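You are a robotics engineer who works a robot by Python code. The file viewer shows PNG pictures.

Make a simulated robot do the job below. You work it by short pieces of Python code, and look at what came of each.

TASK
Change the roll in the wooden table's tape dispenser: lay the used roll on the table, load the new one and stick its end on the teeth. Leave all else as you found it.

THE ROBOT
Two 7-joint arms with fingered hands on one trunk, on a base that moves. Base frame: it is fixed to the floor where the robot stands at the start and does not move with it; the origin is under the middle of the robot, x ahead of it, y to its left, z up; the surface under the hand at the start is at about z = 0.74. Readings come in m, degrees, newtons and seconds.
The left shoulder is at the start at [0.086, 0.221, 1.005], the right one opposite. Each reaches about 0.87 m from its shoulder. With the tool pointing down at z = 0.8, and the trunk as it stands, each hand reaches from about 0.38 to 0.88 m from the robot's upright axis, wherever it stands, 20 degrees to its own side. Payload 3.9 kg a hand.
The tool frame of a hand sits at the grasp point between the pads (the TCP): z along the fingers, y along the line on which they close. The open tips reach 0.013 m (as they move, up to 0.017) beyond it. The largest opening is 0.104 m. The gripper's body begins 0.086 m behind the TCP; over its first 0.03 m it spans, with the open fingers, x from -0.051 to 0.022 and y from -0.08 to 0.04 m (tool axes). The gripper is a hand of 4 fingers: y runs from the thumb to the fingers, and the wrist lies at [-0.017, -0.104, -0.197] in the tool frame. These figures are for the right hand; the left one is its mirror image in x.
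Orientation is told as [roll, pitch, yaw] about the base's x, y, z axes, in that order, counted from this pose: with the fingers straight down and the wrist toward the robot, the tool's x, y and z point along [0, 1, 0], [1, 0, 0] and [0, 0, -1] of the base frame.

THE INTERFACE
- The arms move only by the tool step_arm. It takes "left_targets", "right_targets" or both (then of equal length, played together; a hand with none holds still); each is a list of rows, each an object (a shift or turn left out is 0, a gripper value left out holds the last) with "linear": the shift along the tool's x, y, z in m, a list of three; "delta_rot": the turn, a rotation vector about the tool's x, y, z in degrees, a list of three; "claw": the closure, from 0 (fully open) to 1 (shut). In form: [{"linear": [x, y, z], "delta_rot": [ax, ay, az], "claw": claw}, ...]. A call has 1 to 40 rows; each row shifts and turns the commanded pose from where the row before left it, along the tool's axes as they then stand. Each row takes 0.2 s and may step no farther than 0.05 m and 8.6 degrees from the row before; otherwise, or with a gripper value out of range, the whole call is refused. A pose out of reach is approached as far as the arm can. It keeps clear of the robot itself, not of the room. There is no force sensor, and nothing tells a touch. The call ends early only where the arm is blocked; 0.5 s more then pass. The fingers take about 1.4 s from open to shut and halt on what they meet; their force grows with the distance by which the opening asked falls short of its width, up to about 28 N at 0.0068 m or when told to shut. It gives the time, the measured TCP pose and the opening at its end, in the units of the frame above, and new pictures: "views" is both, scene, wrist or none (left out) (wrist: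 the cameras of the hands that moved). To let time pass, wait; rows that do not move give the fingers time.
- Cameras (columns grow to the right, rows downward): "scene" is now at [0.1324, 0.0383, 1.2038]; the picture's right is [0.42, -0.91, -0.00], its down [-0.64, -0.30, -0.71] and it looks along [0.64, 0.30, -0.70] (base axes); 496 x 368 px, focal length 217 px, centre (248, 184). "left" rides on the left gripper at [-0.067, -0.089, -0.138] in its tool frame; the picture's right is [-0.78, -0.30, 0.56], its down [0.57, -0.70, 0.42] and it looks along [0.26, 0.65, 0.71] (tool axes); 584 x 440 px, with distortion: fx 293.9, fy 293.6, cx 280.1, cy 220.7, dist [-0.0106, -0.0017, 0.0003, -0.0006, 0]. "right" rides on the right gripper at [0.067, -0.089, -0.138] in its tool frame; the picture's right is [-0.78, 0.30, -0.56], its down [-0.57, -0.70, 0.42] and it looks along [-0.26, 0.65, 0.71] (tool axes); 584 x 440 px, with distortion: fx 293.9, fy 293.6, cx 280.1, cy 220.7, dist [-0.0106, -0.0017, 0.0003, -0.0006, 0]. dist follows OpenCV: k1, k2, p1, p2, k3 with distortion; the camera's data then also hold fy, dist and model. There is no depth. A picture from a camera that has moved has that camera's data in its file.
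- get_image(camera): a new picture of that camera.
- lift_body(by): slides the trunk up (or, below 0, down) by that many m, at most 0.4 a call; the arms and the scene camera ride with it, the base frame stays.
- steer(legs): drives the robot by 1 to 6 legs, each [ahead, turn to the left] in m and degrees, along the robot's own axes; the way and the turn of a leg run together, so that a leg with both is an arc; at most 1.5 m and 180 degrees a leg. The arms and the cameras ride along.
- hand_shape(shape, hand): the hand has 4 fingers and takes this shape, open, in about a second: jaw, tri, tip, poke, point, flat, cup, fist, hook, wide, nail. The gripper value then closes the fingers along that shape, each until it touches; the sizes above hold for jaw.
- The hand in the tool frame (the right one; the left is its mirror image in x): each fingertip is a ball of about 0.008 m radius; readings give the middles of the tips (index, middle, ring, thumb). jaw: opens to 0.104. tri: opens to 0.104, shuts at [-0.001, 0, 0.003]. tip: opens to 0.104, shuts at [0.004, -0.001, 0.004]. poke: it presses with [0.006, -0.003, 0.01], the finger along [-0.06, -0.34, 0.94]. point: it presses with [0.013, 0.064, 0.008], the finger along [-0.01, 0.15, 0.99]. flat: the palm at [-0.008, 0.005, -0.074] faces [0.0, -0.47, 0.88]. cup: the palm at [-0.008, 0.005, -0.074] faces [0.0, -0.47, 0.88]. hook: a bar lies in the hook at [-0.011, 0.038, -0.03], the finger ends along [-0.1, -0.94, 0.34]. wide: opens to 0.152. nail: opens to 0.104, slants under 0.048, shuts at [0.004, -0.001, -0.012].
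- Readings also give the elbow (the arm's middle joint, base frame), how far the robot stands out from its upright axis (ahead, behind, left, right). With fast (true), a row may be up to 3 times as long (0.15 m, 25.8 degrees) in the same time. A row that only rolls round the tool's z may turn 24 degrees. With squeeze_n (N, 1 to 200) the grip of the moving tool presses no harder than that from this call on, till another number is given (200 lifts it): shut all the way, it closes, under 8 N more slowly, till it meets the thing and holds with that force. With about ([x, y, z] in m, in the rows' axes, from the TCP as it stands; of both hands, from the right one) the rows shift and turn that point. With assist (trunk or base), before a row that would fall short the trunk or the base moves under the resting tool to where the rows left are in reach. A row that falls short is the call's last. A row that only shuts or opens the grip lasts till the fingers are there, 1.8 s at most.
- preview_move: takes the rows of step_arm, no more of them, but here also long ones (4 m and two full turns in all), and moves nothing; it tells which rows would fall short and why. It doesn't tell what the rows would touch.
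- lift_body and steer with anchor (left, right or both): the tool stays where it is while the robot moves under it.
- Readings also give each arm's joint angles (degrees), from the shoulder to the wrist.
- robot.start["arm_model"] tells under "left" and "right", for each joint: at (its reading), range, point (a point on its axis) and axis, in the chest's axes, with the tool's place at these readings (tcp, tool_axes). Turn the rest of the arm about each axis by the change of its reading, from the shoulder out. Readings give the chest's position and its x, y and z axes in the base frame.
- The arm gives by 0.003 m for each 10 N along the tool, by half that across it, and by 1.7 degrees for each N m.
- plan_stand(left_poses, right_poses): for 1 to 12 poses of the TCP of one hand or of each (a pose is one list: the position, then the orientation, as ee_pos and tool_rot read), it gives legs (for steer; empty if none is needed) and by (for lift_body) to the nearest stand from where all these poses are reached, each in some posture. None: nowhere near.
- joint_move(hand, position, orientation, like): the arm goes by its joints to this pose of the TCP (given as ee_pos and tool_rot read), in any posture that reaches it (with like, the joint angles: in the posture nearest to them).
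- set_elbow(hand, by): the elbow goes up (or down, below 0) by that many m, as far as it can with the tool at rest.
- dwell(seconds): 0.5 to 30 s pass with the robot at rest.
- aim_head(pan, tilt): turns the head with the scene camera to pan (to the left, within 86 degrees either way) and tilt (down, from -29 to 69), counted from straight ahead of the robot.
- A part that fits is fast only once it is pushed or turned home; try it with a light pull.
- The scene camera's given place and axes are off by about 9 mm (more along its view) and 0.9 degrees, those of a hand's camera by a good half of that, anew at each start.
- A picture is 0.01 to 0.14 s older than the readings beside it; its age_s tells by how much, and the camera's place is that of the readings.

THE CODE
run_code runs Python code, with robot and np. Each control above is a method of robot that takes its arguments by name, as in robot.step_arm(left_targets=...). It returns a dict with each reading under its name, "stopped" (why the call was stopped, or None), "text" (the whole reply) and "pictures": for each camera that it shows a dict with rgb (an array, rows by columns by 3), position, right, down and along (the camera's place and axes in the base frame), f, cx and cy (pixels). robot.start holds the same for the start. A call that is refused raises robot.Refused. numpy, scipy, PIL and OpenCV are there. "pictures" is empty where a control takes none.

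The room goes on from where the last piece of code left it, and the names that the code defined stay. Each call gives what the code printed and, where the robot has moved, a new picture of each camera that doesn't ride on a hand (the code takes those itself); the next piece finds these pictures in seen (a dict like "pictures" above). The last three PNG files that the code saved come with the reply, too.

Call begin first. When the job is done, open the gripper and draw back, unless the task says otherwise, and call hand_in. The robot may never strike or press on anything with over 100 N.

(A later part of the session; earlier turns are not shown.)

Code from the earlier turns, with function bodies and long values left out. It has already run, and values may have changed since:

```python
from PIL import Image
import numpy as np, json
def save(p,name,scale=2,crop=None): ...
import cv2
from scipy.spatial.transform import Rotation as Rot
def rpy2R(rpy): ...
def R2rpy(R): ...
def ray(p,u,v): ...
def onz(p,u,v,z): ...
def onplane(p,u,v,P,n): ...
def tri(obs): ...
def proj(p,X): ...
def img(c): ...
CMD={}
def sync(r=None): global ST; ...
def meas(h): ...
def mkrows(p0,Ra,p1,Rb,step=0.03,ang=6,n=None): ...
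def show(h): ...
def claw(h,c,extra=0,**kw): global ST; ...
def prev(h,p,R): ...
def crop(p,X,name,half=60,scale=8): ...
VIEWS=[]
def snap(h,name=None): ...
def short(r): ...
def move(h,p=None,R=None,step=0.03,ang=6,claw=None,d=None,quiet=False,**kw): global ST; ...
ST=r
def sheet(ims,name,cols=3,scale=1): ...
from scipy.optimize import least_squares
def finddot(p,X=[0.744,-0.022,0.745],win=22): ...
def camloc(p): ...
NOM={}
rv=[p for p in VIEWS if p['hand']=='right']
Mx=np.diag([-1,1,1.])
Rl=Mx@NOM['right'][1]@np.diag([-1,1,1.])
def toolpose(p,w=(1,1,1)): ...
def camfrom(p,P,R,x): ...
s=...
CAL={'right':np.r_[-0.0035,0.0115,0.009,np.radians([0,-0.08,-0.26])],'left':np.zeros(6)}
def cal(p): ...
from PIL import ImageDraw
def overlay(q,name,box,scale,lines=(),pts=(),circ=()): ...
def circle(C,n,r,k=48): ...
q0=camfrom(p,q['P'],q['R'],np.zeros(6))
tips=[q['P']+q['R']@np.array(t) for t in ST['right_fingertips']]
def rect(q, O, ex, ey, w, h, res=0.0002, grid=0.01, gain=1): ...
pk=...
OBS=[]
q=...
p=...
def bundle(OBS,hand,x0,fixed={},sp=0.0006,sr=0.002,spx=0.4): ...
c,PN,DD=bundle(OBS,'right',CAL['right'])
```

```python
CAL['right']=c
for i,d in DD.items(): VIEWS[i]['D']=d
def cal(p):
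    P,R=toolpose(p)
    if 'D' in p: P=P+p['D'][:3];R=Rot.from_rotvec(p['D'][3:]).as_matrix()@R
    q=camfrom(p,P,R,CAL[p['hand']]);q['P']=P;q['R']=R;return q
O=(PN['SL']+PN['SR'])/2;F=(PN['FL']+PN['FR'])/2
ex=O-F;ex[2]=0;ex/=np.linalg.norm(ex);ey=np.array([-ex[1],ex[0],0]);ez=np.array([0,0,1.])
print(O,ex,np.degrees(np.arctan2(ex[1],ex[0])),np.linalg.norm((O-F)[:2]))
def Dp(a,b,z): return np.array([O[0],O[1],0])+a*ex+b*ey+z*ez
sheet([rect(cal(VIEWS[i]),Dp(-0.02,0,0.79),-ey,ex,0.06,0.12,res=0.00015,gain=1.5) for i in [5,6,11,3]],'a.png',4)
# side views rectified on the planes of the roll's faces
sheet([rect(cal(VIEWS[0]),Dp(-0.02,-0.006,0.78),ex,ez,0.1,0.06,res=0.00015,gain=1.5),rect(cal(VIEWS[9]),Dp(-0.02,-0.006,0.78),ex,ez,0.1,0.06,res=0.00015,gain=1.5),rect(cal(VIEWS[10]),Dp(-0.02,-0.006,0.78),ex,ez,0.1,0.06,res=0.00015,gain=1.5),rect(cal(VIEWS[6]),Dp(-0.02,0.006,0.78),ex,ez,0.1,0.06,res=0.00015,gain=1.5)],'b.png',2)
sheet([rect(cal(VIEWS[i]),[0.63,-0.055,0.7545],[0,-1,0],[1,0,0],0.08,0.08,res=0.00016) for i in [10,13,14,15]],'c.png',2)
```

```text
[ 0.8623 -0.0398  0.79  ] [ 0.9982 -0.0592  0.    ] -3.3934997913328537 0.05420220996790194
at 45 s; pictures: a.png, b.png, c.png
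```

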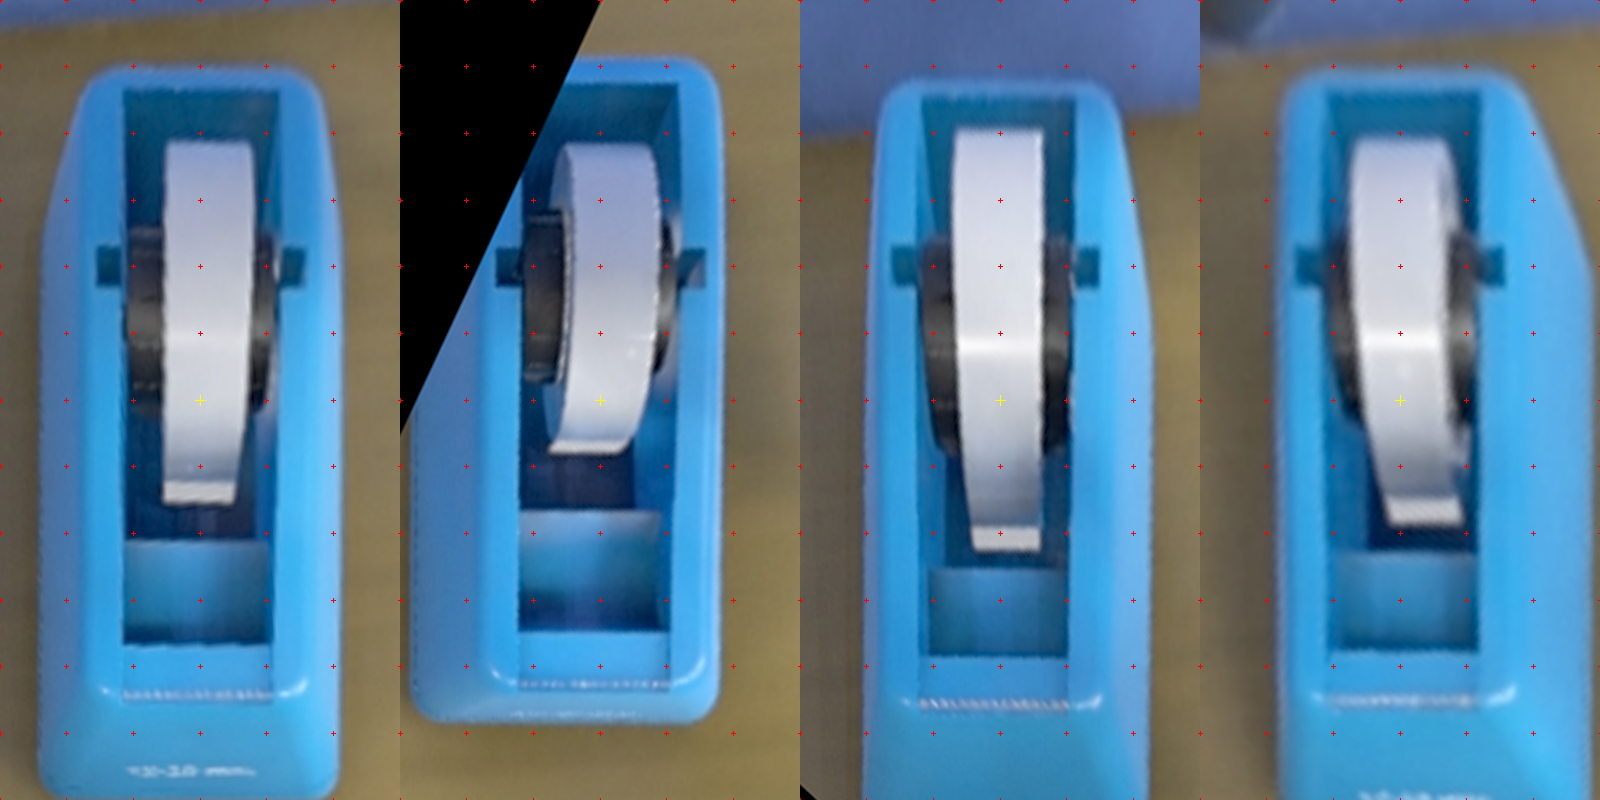

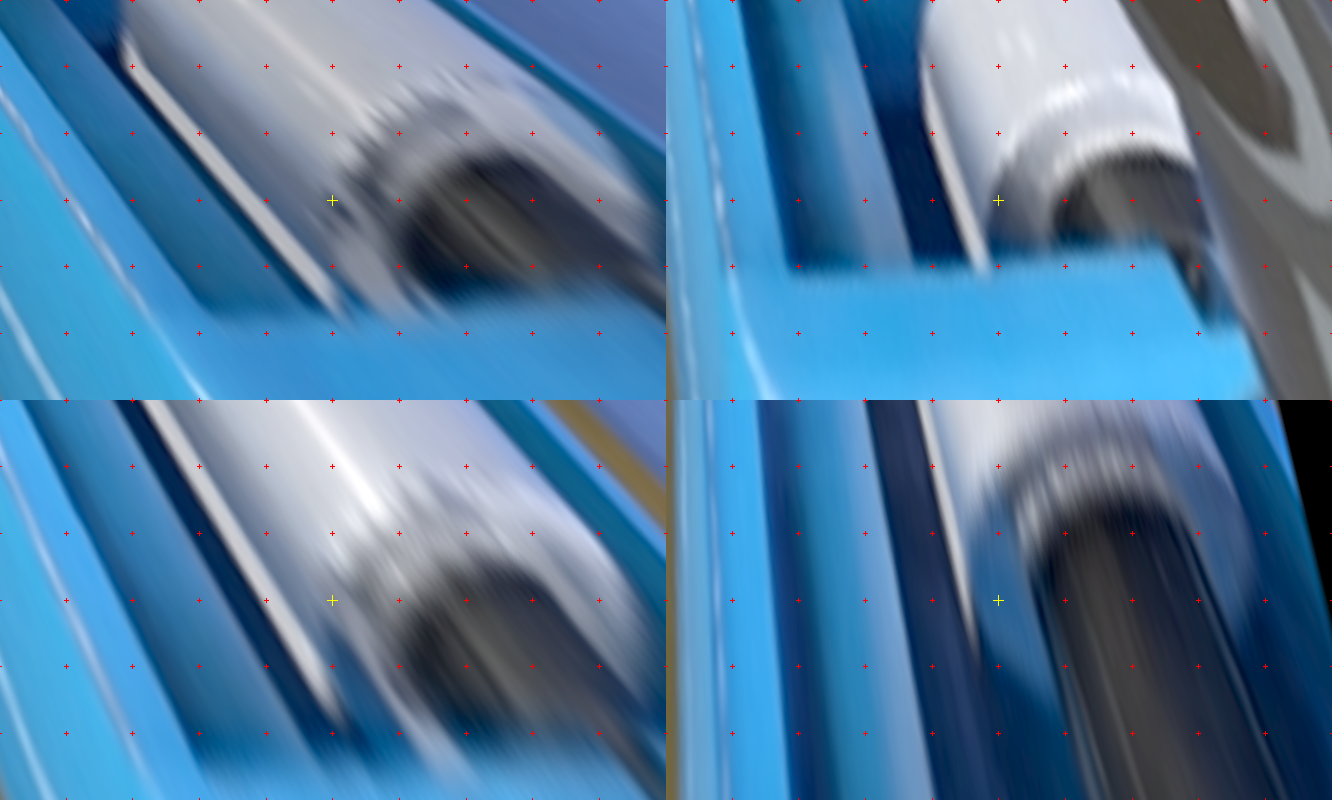

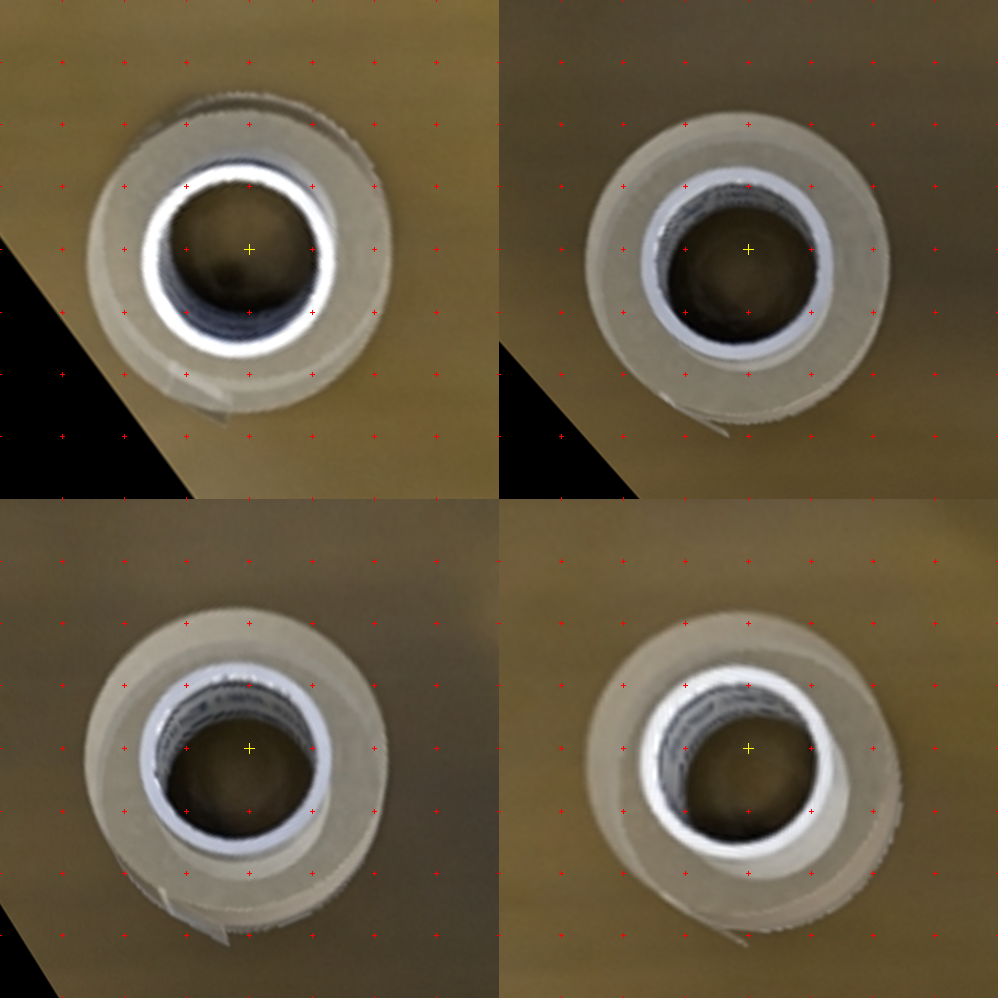

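```python
move('right',[0.66,-0.12,0.88],[0,0,30])
move('right',[0.62,-0.30,0.90],[0,0,0])
poses=[([0.70,0.08,0.86],[0,0,0]),([0.78,0.06,0.81],[0,0,0]),([0.76,0.04,0.84],[0,0,35]),([0.77,0.0,0.86],[0,0,-40]),([0.72,0.06,0.84],[0,25,0]),([0.76,0.0,0.86],[-20,-20,-10]),([0.80,0.04,0.83],[0,0,-70]),([0.66,0.04,0.80],[0,0,0])]
ims=[];i0=len(VIEWS)
for P,Rr in poses:
    try:
        move('left',P,Rr,step=0.03,ang=7)
    except RuntimeError as e:
        print(e)
    p=snap('left');ims.append(p['rgb'])
sheet(ims,'a.png',3)
print(i0,len(VIEWS))
```

```text
right pos [ 0.6586 -0.1212  0.8795] rpy [ 0.2 -0.4 30.2] gap 0.1039 err mm [-1.4 -1.2 -0.5] deg 0.49 q [85.0, 84.5, -76.9, 132.6, 75.9, -52.8, 45.3] stopped None
right pos [ 0.6203 -0.3001  0.8978] rpy [0.3 0.1 0.2] gap 0.1039 err mm [ 0.3 -0.1 -2.2] deg 0.37 q [82.4, 114.8, -76.0, 141.4, 78.6, -56.2, 54.4] stopped None
left pos [0.6986 0.0813 0.8587] rpy [ 0.1  0.1 -0.2] gap 0.1034 err mm [-1.4  1.3 -1.3] deg 0.25 q [61.1, 54.2, -51.7, 122.5, 48.4, -91.5, 72.5] stopped None
left pos [0.7809 0.0612 0.8089] rpy [ 0.1  0.2 -0.2] gap 0.1034 err mm [ 0.9  1.2 -1.1] deg 0.3 q [64.9, 44.4, -58.7, 101.6, 44.2, -81.3, 66.9] stopped None
left pos [0.7601 0.0411 0.8423] rpy [-0.2 -0.3 35.3] gap 0.1034 err mm [0.1 1.1 2.3] deg 0.47 q [70.3, 31.8, -59.1, 95.6, 39.5, -108.7, 99.0] stopped None
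left pos [0.7707 0.0015 0.8604] rpy [  0.3  -0.3 -39.7] gap 0.1034 err mm [0.7 1.5 0.4] deg 0.52 q [68.9, 42.5, -52.8, 97.8, 64.9, -69.8, 25.8] stopped None
left pos [0.7198 0.0603 0.8394] rpy [ 0.2 24.8  0.1] gap 0.1034 err mm [-0.2  0.3 -0.6] deg 0.27 q [72.2, 42.7, -54.6, 95.6, 72.1, -97.3, 62.2] stopped None
left pos [0.7587 0.0015 0.8594] rpy [-20.1 -20.1 -10.3] gap 0.1034 err mm [-1.3  1.5 -0.6] deg 0.36 q [51.5, 49.9, -52.0, 115.6, 29.1, -54.6, 72.8] stopped None
left pos [0.7999 0.0412 0.8285] rpy [  0.4   0.  -70.3] gap 0.1034 err mm [-0.1  1.2 -1.5] deg 0.5 q [75.1, 43.7, -57.7, 78.3, 97.6, -64.8, -25.0] stopped None
left pos [0.6595 0.042  0.7999] rpy [-0.1 -0.3  0.2] gap 0.1034 err mm [-0.5  2.  -0.1] deg 0.37 q [67.5, 55.1, -69.0, 127.8, 44.0, -86.3, 87.5] stopped None
16 24
at 65 s; pictures: scene, a.png
```

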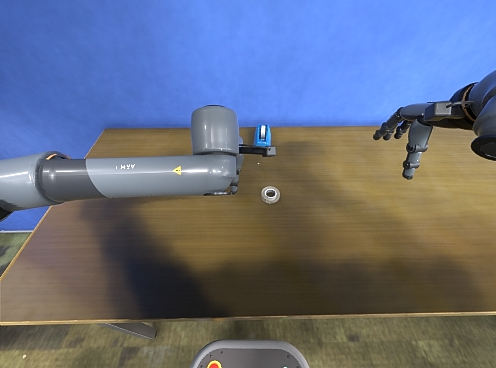

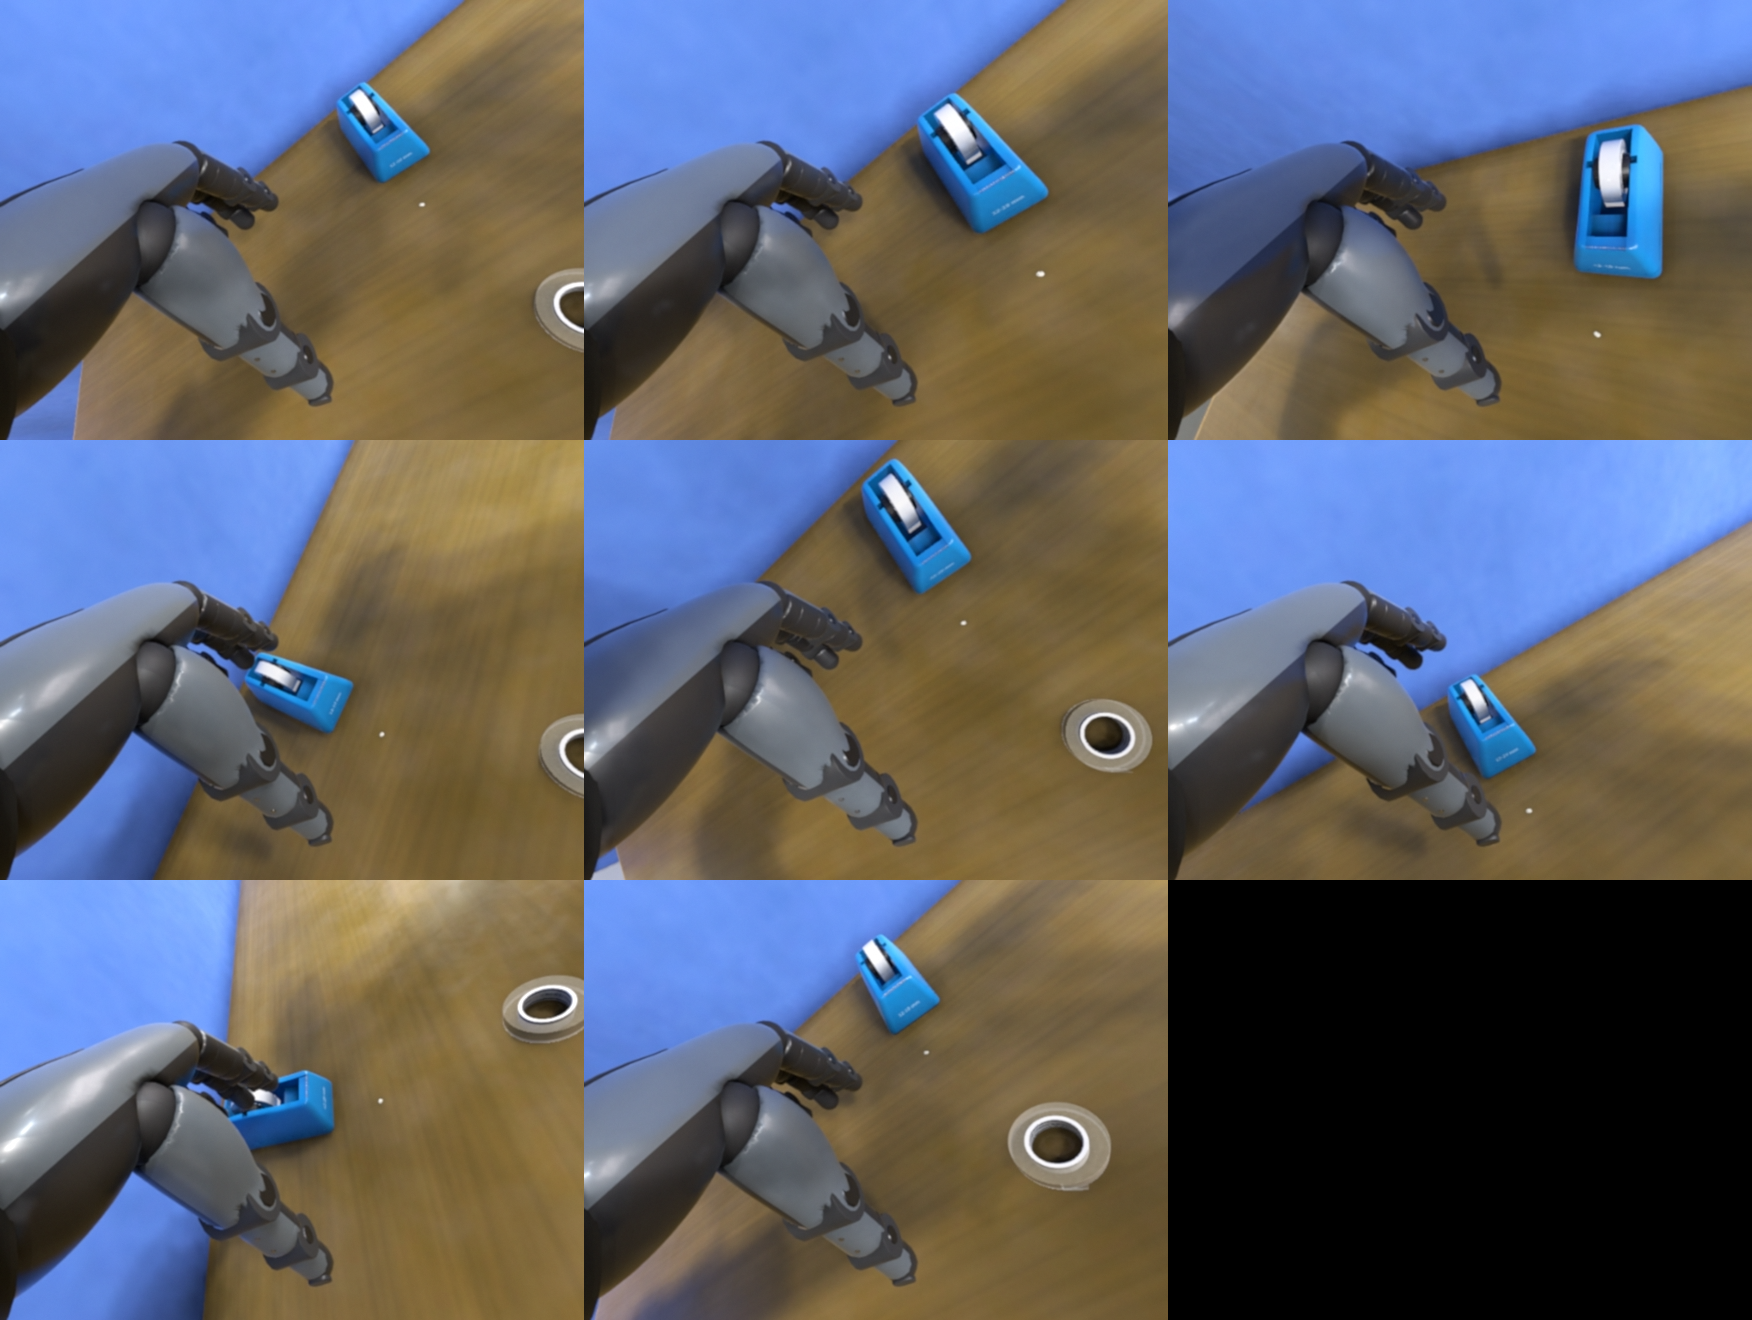

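```python
OBL=[]
for i in [1]+list(range(16,24)):
    d=finddot(VIEWS[i],PN['dot'],25);VIEWS[i]['dot']=d
    if d is not None: OBL.append((i,'dot',np.array(d)))
print(len(OBL))
cl,_,DL=bundle(OBL,'left',np.zeros(6),fixed={'dot':PN['dot']})
CAL['left']=cl
for i,d in DL.items(): VIEWS[i]['D']=d
sheet([rect(cal(VIEWS[i]),Dp(-0.02,0,0.79),-ey,ex,0.06,0.12,res=0.00015,gain=1.5) for i in [17,18,19,20]],'a.png',4)
sheet([rect(cal(VIEWS[i]),[0.63,-0.055,0.7545],[0,-1,0],[1,0,0],0.08,0.08,res=0.00016) for i in [20,22,23]],'c.png',3)
```

```text
9
cal [ 0.3066 -1.886  -1.4937] [ 0.0095  0.0825 -0.0496] sd [1.3516 1.3994 1.225 ] px rms 0.10580650982025448
at 65 s; pictures: a.png, c.png
```

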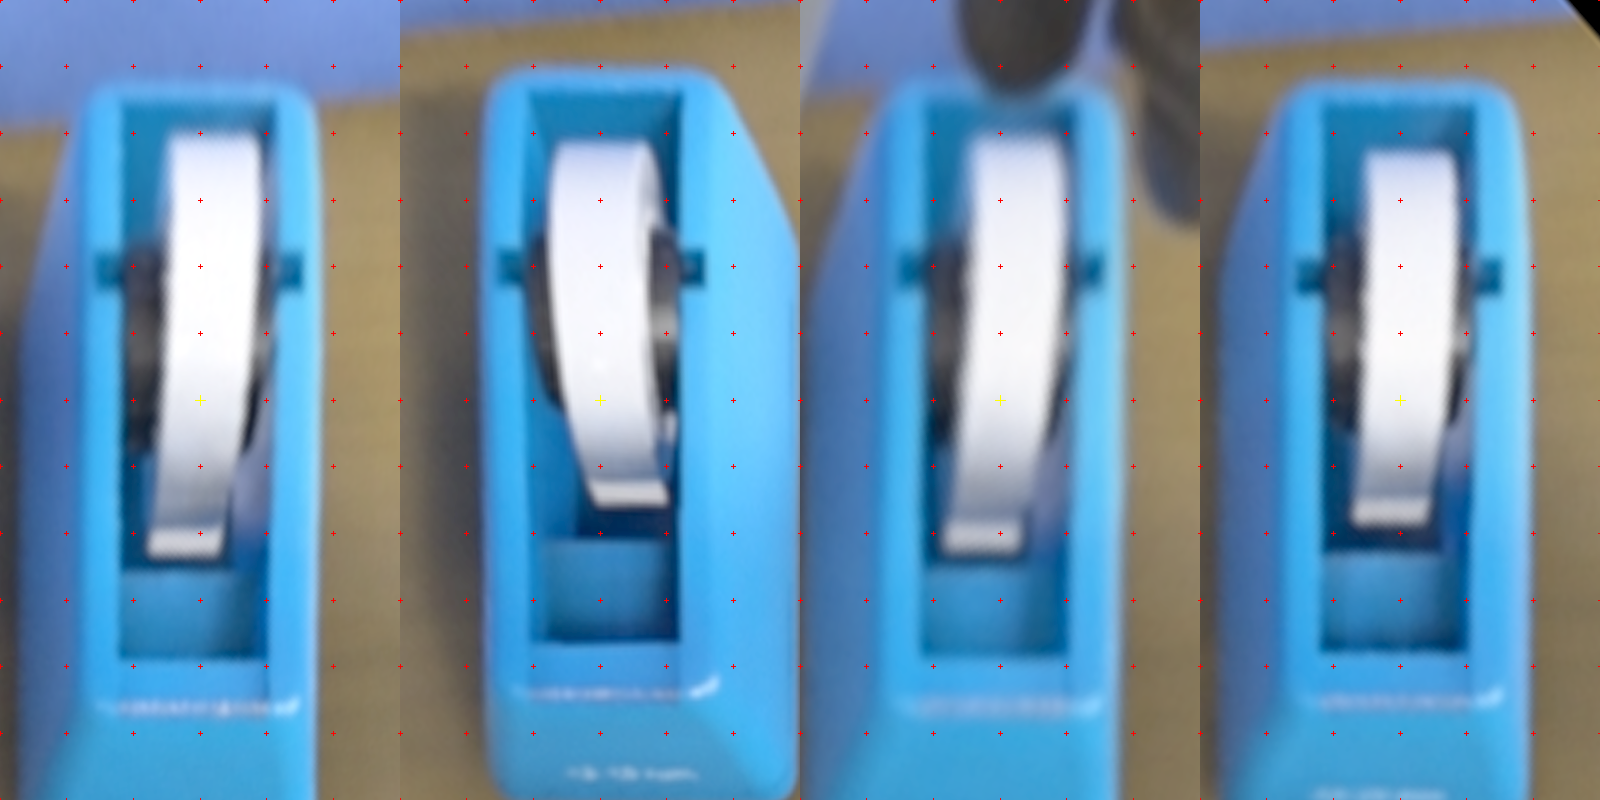

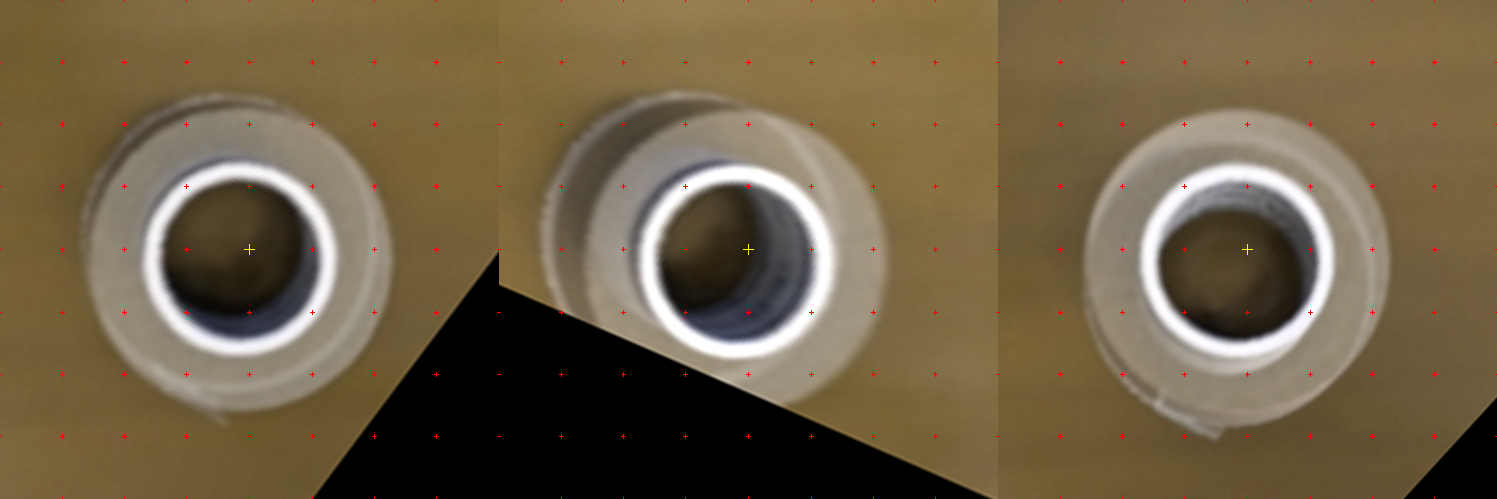

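```python
move('left',[0.62,0.06,0.92],[0,0,0])
prev('left',[0.59,-0.07,0.93],[-70,0,0])
move('left',[0.60,0.0,0.93],[-70,0,0])
move('right',[0.62,-0.20,0.90],[0,0,0])
move('left',[0.585,-0.09,0.93],[-70,0,0])
ST=robot.hand_shape(shape='nail',hand='left')
print(ST['text'])
p=snap('right','a.png')
```

```text
left pos [0.6198 0.0613 0.9204] rpy [-0.1 -0.2  0.1] gap 0.1034 err mm [-0.2  1.3  0.4] deg 0.24 q [75.4, 62.8, -54.0, 136.3, 64.2, -96.2, 85.6] stopped None
every row is in reach
left fingertips at the last pose, as now bent (base frame): [[0.648, -0.076, 0.939], [0.65, -0.069, 0.918], [0.65, -0.057, 0.896], [0.529, -0.07, 0.929]]
STOPPED stopped in row 10 (left hand): the arm was blocked; the commanded pose is now the measured one []
left pos [0.6061 0.0208 0.9405] rpy [-47.9  -0.3  -0.2] gap 0.1034 err mm [0. 0. 0.] deg 0.0 q [27.3, 39.0, -17.7, 143.8, 47.4, -80.5, 83.0] stopped stopped in row 10 (left hand): the arm was blocked; the commanded pose is now the measured one
Traceback (most recent call last):
  File "code18", line 4, in <module>
    move('left',[0.60,0.0,0.93],[-70,0,0])
    ~~~~^^^^^^^^^^^^^^^^^^^^^^^^^^^^^^^^^^
  File "code8", line 15, in move
    raise RuntimeError('move cut short')
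RuntimeError: move cut short
at 70 s; pictures: scene
```

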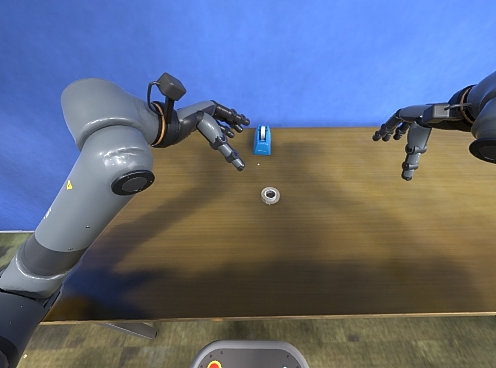

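```python
print(ST['text'])
r=robot.aim_head(pan=45,tilt=55);save(r['pictures']['scene'],'a.png',2)
r=robot.aim_head(pan=0,tilt=50)
```

```text
time_s: 69.7
left_ee_pos: [0.6061, 0.0208, 0.9405]
left_tool_rot: [-47.9, -0.3, -0.2]
left_finger_gap: 0.1034
left_shape: jaw
left_fingertips: [[-0.0121, 0.0588, 0.0028], [0.0112, 0.06, 0.0039], [0.0349, 0.0599, 0.0003], [0.0002, -0.0597, 0.0011]]
left_joint angles: [27.3, 39.0, -17.7, 143.8, 47.4, -80.5, 83.0]
left_elbow: [0.3622, 0.3837, 0.8083]
right_ee_pos: [0.6194, -0.2991, 0.8993]
right_tool_rot: [0.3, 0.1, 0.2]
right_finger_gap: 0.1039
right_shape: jaw
right_fingertips: [[0.0117, 0.0598, 0.0027], [-0.0113, 0.06, 0.0042], [-0.0352, 0.06, 0.0002], [-0.0002, -0.0602, 0.0002]]
right_joint angles: [81.9, 114.8, -75.4, 141.4, 78.8, -56.2, 54.2]
right_elbow: [0.2102, -0.4955, 1.1074]
left joints allow a turn about the tool's z of: [250.0, -90.0]
trunk travel left (down, up): [-0.45, 0.49]
robot x, y, heading: [0.1268, -0.002, -0.1]
stands out: [0.569, 0.235, 0.461, 0.571]
chest position: [0.13, -0.0007, 0.9965]
chest axes: [[1.0, -0.0013, 0.0], [0.0013, 1.0, 0.0001], [0.0, -0.0001, 1.0]]
head pan, tilt: [-0.1, 50.0]
stopped in row 10 (left hand): the arm was blocked; the commanded pose is now the measured one
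at 73 s; pictures: scene, a.png
```

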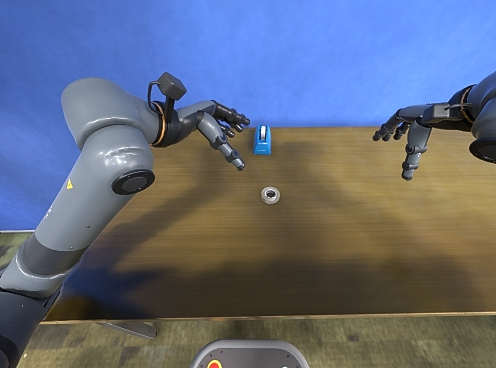

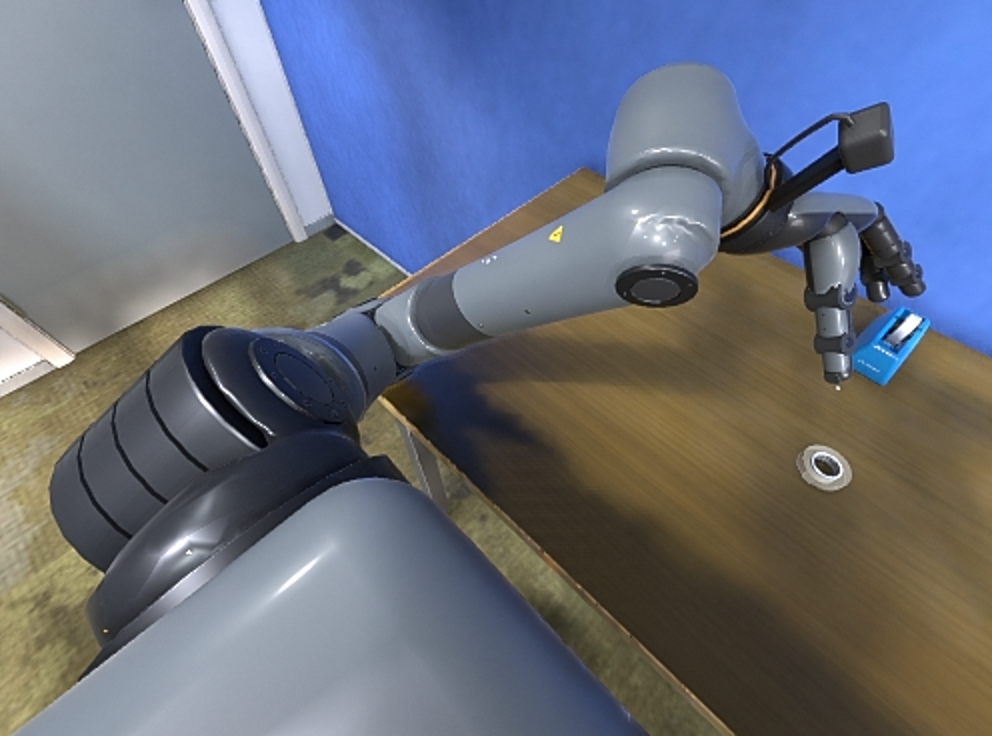

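```python
ST=robot.lift_body(by=0.15);sync();print(ST['text'])
def show(h):
    p,R=meas(h);pc,Rc=CMD[h]
    print(h,'pos',p,'rpy',np.array(ST[h+'_tool_rot']),'gap',ST[h+'_finger_gap'],'err mm',np.round((p-pc)*1000,1),'deg',round(np.degrees(Rot.from_matrix(R@Rc.T).magnitude()),2),'q',ST[h+'_joint angles'],'elbow',ST[h+'_elbow'],'chest z',ST['chest position'][2],ST.get('stopped') or '')
move('right',[0.69,-0.22,0.98],[0,0,0])
move('left',[0.66,-0.04,1.01],[-60,0,0],ang=4)
```

```text
time_s: 75.1
left_ee_pos: [0.605, 0.0219, 1.0879]
left_tool_rot: [-47.9, -0.3, -0.2]
left_finger_gap: 0.1034
left_shape: jaw
left_fingertips: [[-0.0121, 0.0588, 0.0028], [0.0112, 0.06, 0.0039], [0.0349, 0.0599, 0.0003], [0.0002, -0.0597, 0.0011]]
left_joint angles: [27.4, 39.1, -17.6, 143.8, 47.5, -80.6, 83.2]
left_elbow: [0.3602, 0.3819, 0.9638]
right_ee_pos: [0.6203, -0.3, 1.0495]
right_tool_rot: [0.2, 0.1, 0.2]
right_finger_gap: 0.1039
right_shape: jaw
right_fingertips: [[0.0117, 0.0598, 0.0027], [-0.0113, 0.06, 0.0042], [-0.0352, 0.06, 0.0002], [-0.0002, -0.0602, 0.0002]]
right_joint angles: [82.0, 114.9, -75.3, 141.4, 79.0, -56.3, 54.1]
right_elbow: [0.2088, -0.4934, 1.2586]
trunk travel left (down, up): [-0.6, 0.34]
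robot x, y, heading: [0.1268, -0.002, -0.1]
stands out: [0.569, 0.235, 0.461, 0.571]
chest position: [0.1302, 0.0011, 1.146]
chest axes: [[1.0, -0.0017, -0.0004], [0.0017, 1.0, 0.0001], [0.0004, -0.0001, 1.0]]
head pan, tilt: [0.0, 50.1]
right pos [ 0.6908 -0.2181  0.9796] rpy [0.2 0.2 0.2] gap 0.1039 err mm [ 0.8  1.9 -0.4] deg 0.35 q [76.0, 89.1, -78.4, 130.7, 59.3, -60.0, 70.6] elbow [0.3351, -0.4783, 1.2197] chest z 1.1461 
left pos [ 0.66   -0.0413  1.0113] rpy [-59.8  -0.2  -0.2] gap 0.1034 err mm [ 0.  -1.3  1.3] deg 0.35 q [21.0, 28.6, -29.9, 128.8, 34.2, -58.3, 79.3] elbow [0.3348, 0.3377, 0.9147] chest z 1.1461
at 78 s; pictures: scene
```

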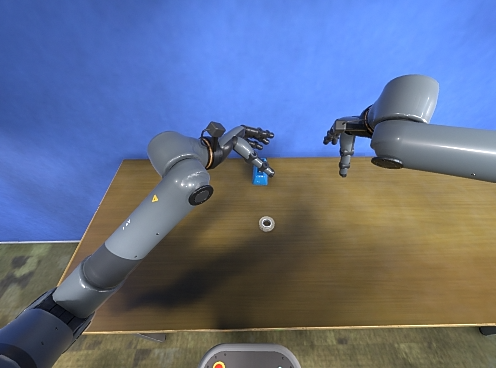

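```python
ST=robot.hand_shape(shape='nail',hand='left')
print(ST['left_fingertips'],ST['left_finger_gap'])
move('left',[0.66,-0.11,1.01],[-70,0,0],ang=4)
p=snap('right','a.png')
ims=[];NL=[]
for cw in [0.4,0.55,0.7,0.8,0.9,1.0]:
    claw('left',cw,extra=1)
    p=snap('right');q=cal(p);P,R=meas('left');NL.append((len(VIEWS)-1,cw,ST['left_finger_gap'],ST['left_fingertips'],P,R))
    ims.append(rect(q,CMD['left'][0]+CMD['left'][1]@np.array([-0.004,0,-0.015]),CMD['left'][1][:,1],-CMD['left'][1][:,2],0.1,0.08,res=0.0002,gain=1.5))
sheet(ims,'b.png',3)
```

```text
[[-0.0116, 0.0579, 0.0026], [0.0114, -0.0025, -0.0414], [0.0302, -0.0079, -0.0513], [0.0002, -0.0597, 0.0011]] 0.0982
left pos [ 0.6617 -0.1123  1.0112] rpy [-69.9  -0.2   0.1] gap 0.0983 err mm [ 1.7 -2.3  1.2] deg 0.25 q [20.1, 16.9, -36.2, 121.6, 24.3, -49.5, 83.2] elbow [0.3277, 0.2798, 0.8914] chest z 1.1461 
left gap 0.0629 tips [[-0.0095, 0.0355, -0.0025], [0.0099, -0.0049, -0.0465], [0.0301, -0.0073, -0.0539], [-0.0001, -0.0371, -0.0027]] None
left gap 0.0454 tips [[-0.0104, 0.0304, -0.0122], [0.0099, -0.0049, -0.0465], [0.0301, -0.0073, -0.0539], [-0.0012, -0.0313, -0.0132]] None
left gap 0.0301 tips [[-0.0092, 0.0221, -0.0129], [0.0099, -0.0049, -0.0465], [0.0301, -0.0073, -0.0539], [-0.0013, -0.0246, -0.0132]] None
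left gap 0.0204 tips [[-0.0085, 0.0176, -0.0128], [0.0105, -0.003, -0.0451], [0.0301, -0.0073, -0.0539], [-0.0006, -0.019, -0.0133]] None
left gap 0.0104 tips [[-0.008, 0.0118, -0.0117], [0.0108, -0.0042, -0.0452], [0.0301, -0.0073, -0.0539], [-0.0009, -0.0135, -0.0127]] None
left gap 0.0 tips [[-0.0078, 0.0008, -0.0129], [0.0105, -0.0027, -0.049], [0.0294, -0.0069, -0.0573], [0.0012, -0.0039, -0.0151]] None
at 88 s; pictures: scene, a.png, b.png
```

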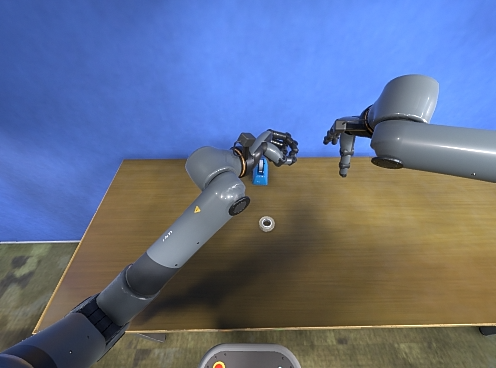

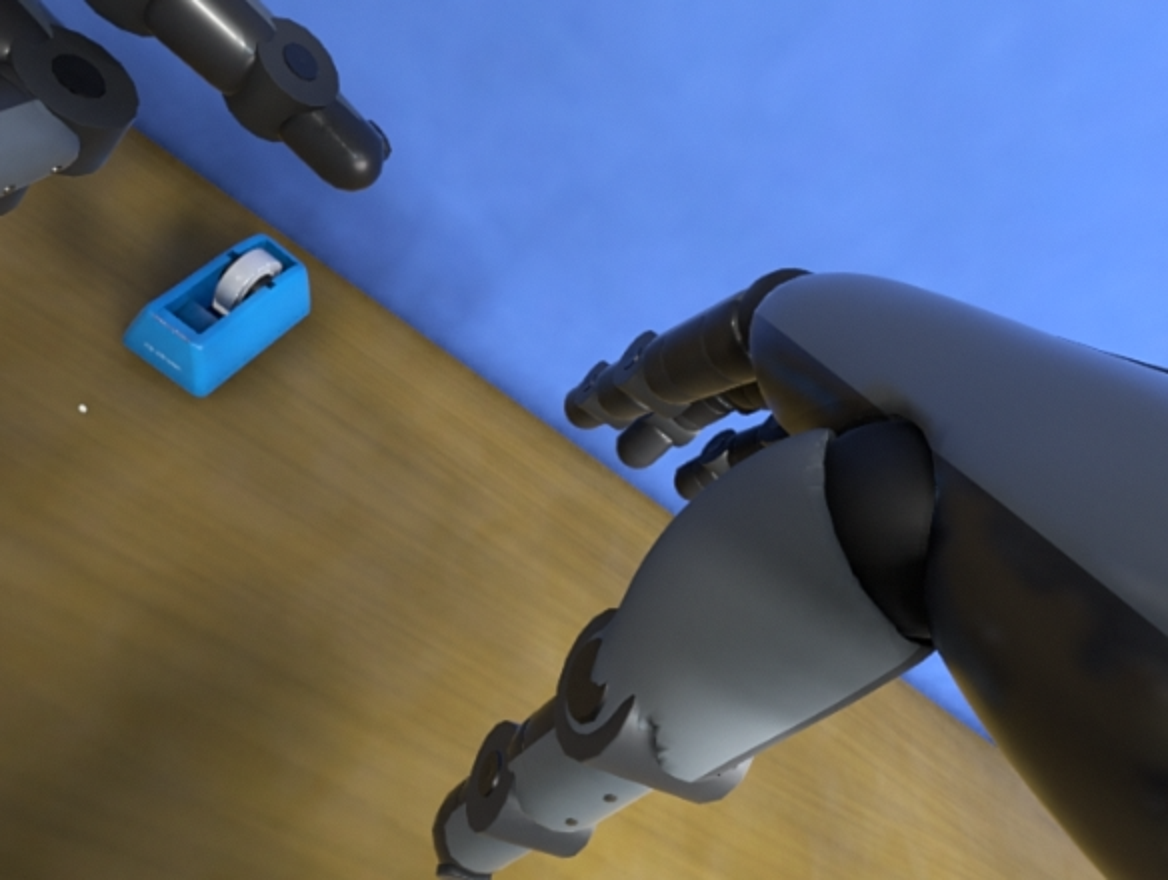

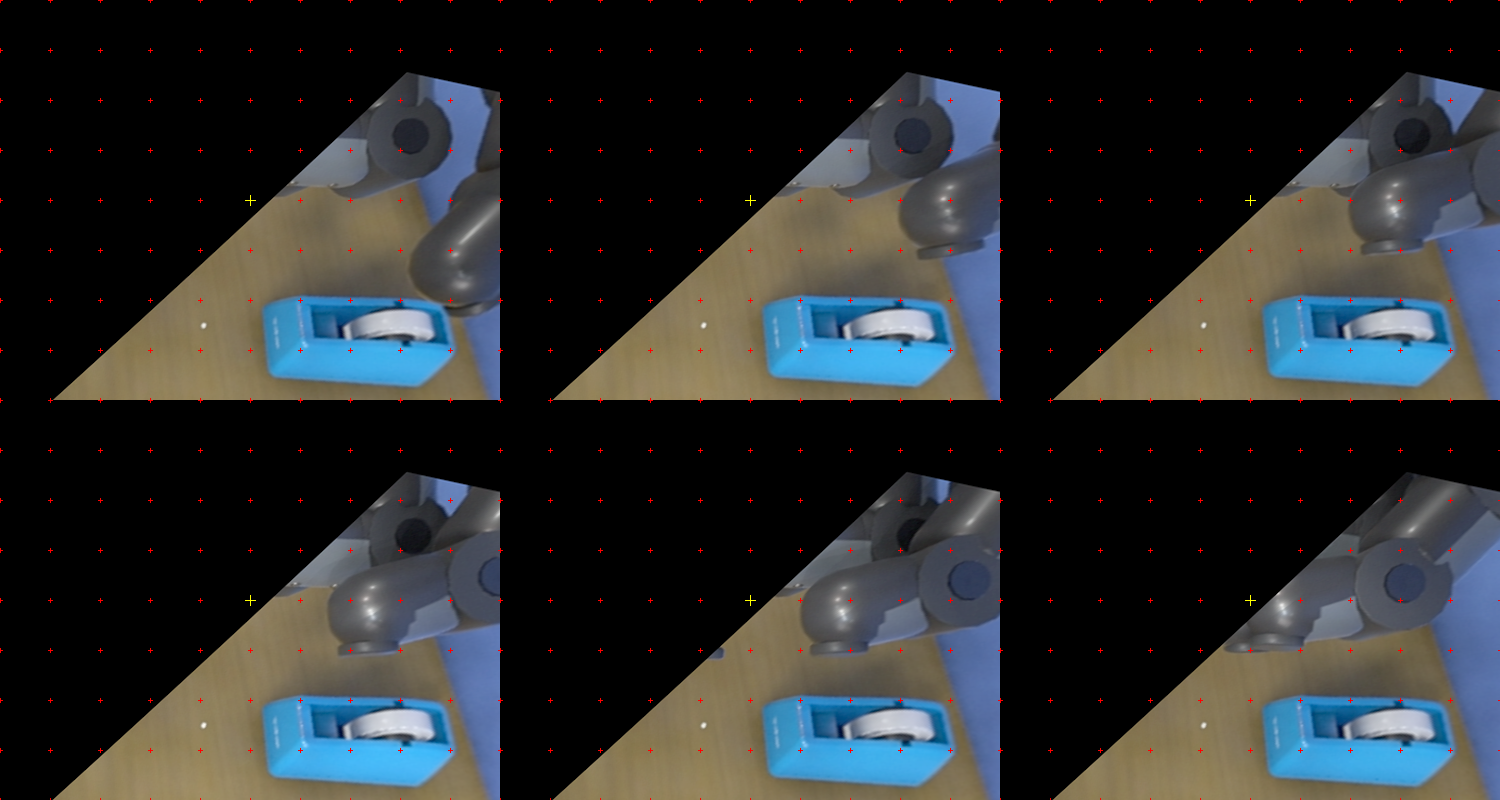

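```python
q=cal(VIEWS[-1]);o,d=ray(q,140,205);X=o+d*0.105;print(X,d)
# tool x of left along the view
xx=d.copy();yy=np.array([1,0,0.])-xx*xx[0];yy/=np.linalg.norm(yy);zz=np.cross(xx,yy);RL=np.array([xx,yy,zz]).T
print(R2rpy(RL))
move('left',X-RL@np.array([-0.004,0,-0.005]),RL,ang=4)
def sideview():
    p=snap('right');q=cal(p)
    return rect(q,CMD['left'][0]+CMD['left'][1]@np.array([-0.004,0,-0.01]),CMD['left'][1][:,1],-CMD['left'][1][:,2],0.08,0.06,res=0.00015,gain=1.5)
ims=[]
for cw in [1.0,0.95,0.88,0.75]:
    claw('left',cw,extra=1);ims.append(sideview())
sheet(ims,'a.png',2)
ST=robot.hand_shape(shape='tip',hand='left')
ims=[]
for cw in [0.75,0.88,0.95,1.0]:
    claw('left',cw,extra=1);ims.append(sideview())
sheet(ims,'b.png',2)
save(VIEWS[-1],'c.png')
```

```text
[ 0.6635 -0.1429  1.0194] [ 0.4845  0.1286 -0.8653]
[-80.3552 -28.6348  -4.6559]
left pos [ 0.668  -0.1482  1.017 ] rpy [-80.5 -29.   -4.5] gap 0.0 err mm [ 2.5 -0.9  1.8] deg 0.4 q [23.0, 20.6, -44.4, 109.1, 30.7, -7.6, 62.7] elbow [0.3389, 0.2965, 0.9001] chest z 1.1461 
left gap 0.0 tips [[-0.0073, 0.0017, -0.0124], [0.0108, -0.0036, -0.0524], [0.0297, -0.006, -0.0609], [0.002, -0.004, -0.0135]] None
left gap 0.0043 tips [[-0.0076, 0.009, -0.0121], [0.0106, -0.0033, -0.0465], [0.03, -0.0067, -0.054], [-0.0002, -0.0107, -0.0125]] None
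left gap 0.011 tips [[-0.0079, 0.0126, -0.0114], [0.0106, -0.0033, -0.0465], [0.03, -0.0067, -0.054], [0.0, -0.015, -0.0123]] None
left gap 0.0262 tips [[-0.0084, 0.021, -0.012], [0.0106, -0.0033, -0.0465], [0.03, -0.0067, -0.054], [0.0008, -0.0219, -0.013]] None
left gap 0.0252 tips [[-0.0086, 0.0198, 0.0046], [0.0112, -0.0032, -0.0447], [0.03, -0.0067, -0.054], [-0.0002, -0.0219, 0.0033]] None
left gap 0.0132 tips [[-0.0085, 0.0113, 0.004], [0.0114, -0.0038, -0.0467], [0.03, -0.0067, -0.054], [0.0001, -0.0128, 0.0017]] None
left gap 0.0091 tips [[-0.0064, 0.0056, 0.002], [0.0109, -0.0034, -0.0469], [0.0297, -0.0071, -0.0552], [-0.0001, -0.0065, 0.0011]] None
left gap 0.0 tips [[-0.0059, -0.0102, -0.0037], [0.011, -0.0023, -0.0489], [0.0293, -0.0071, -0.0585], [0.0039, 0.0066, -0.0014]] None
at 103 s; pictures: scene, a.png, b.png, c.png
```

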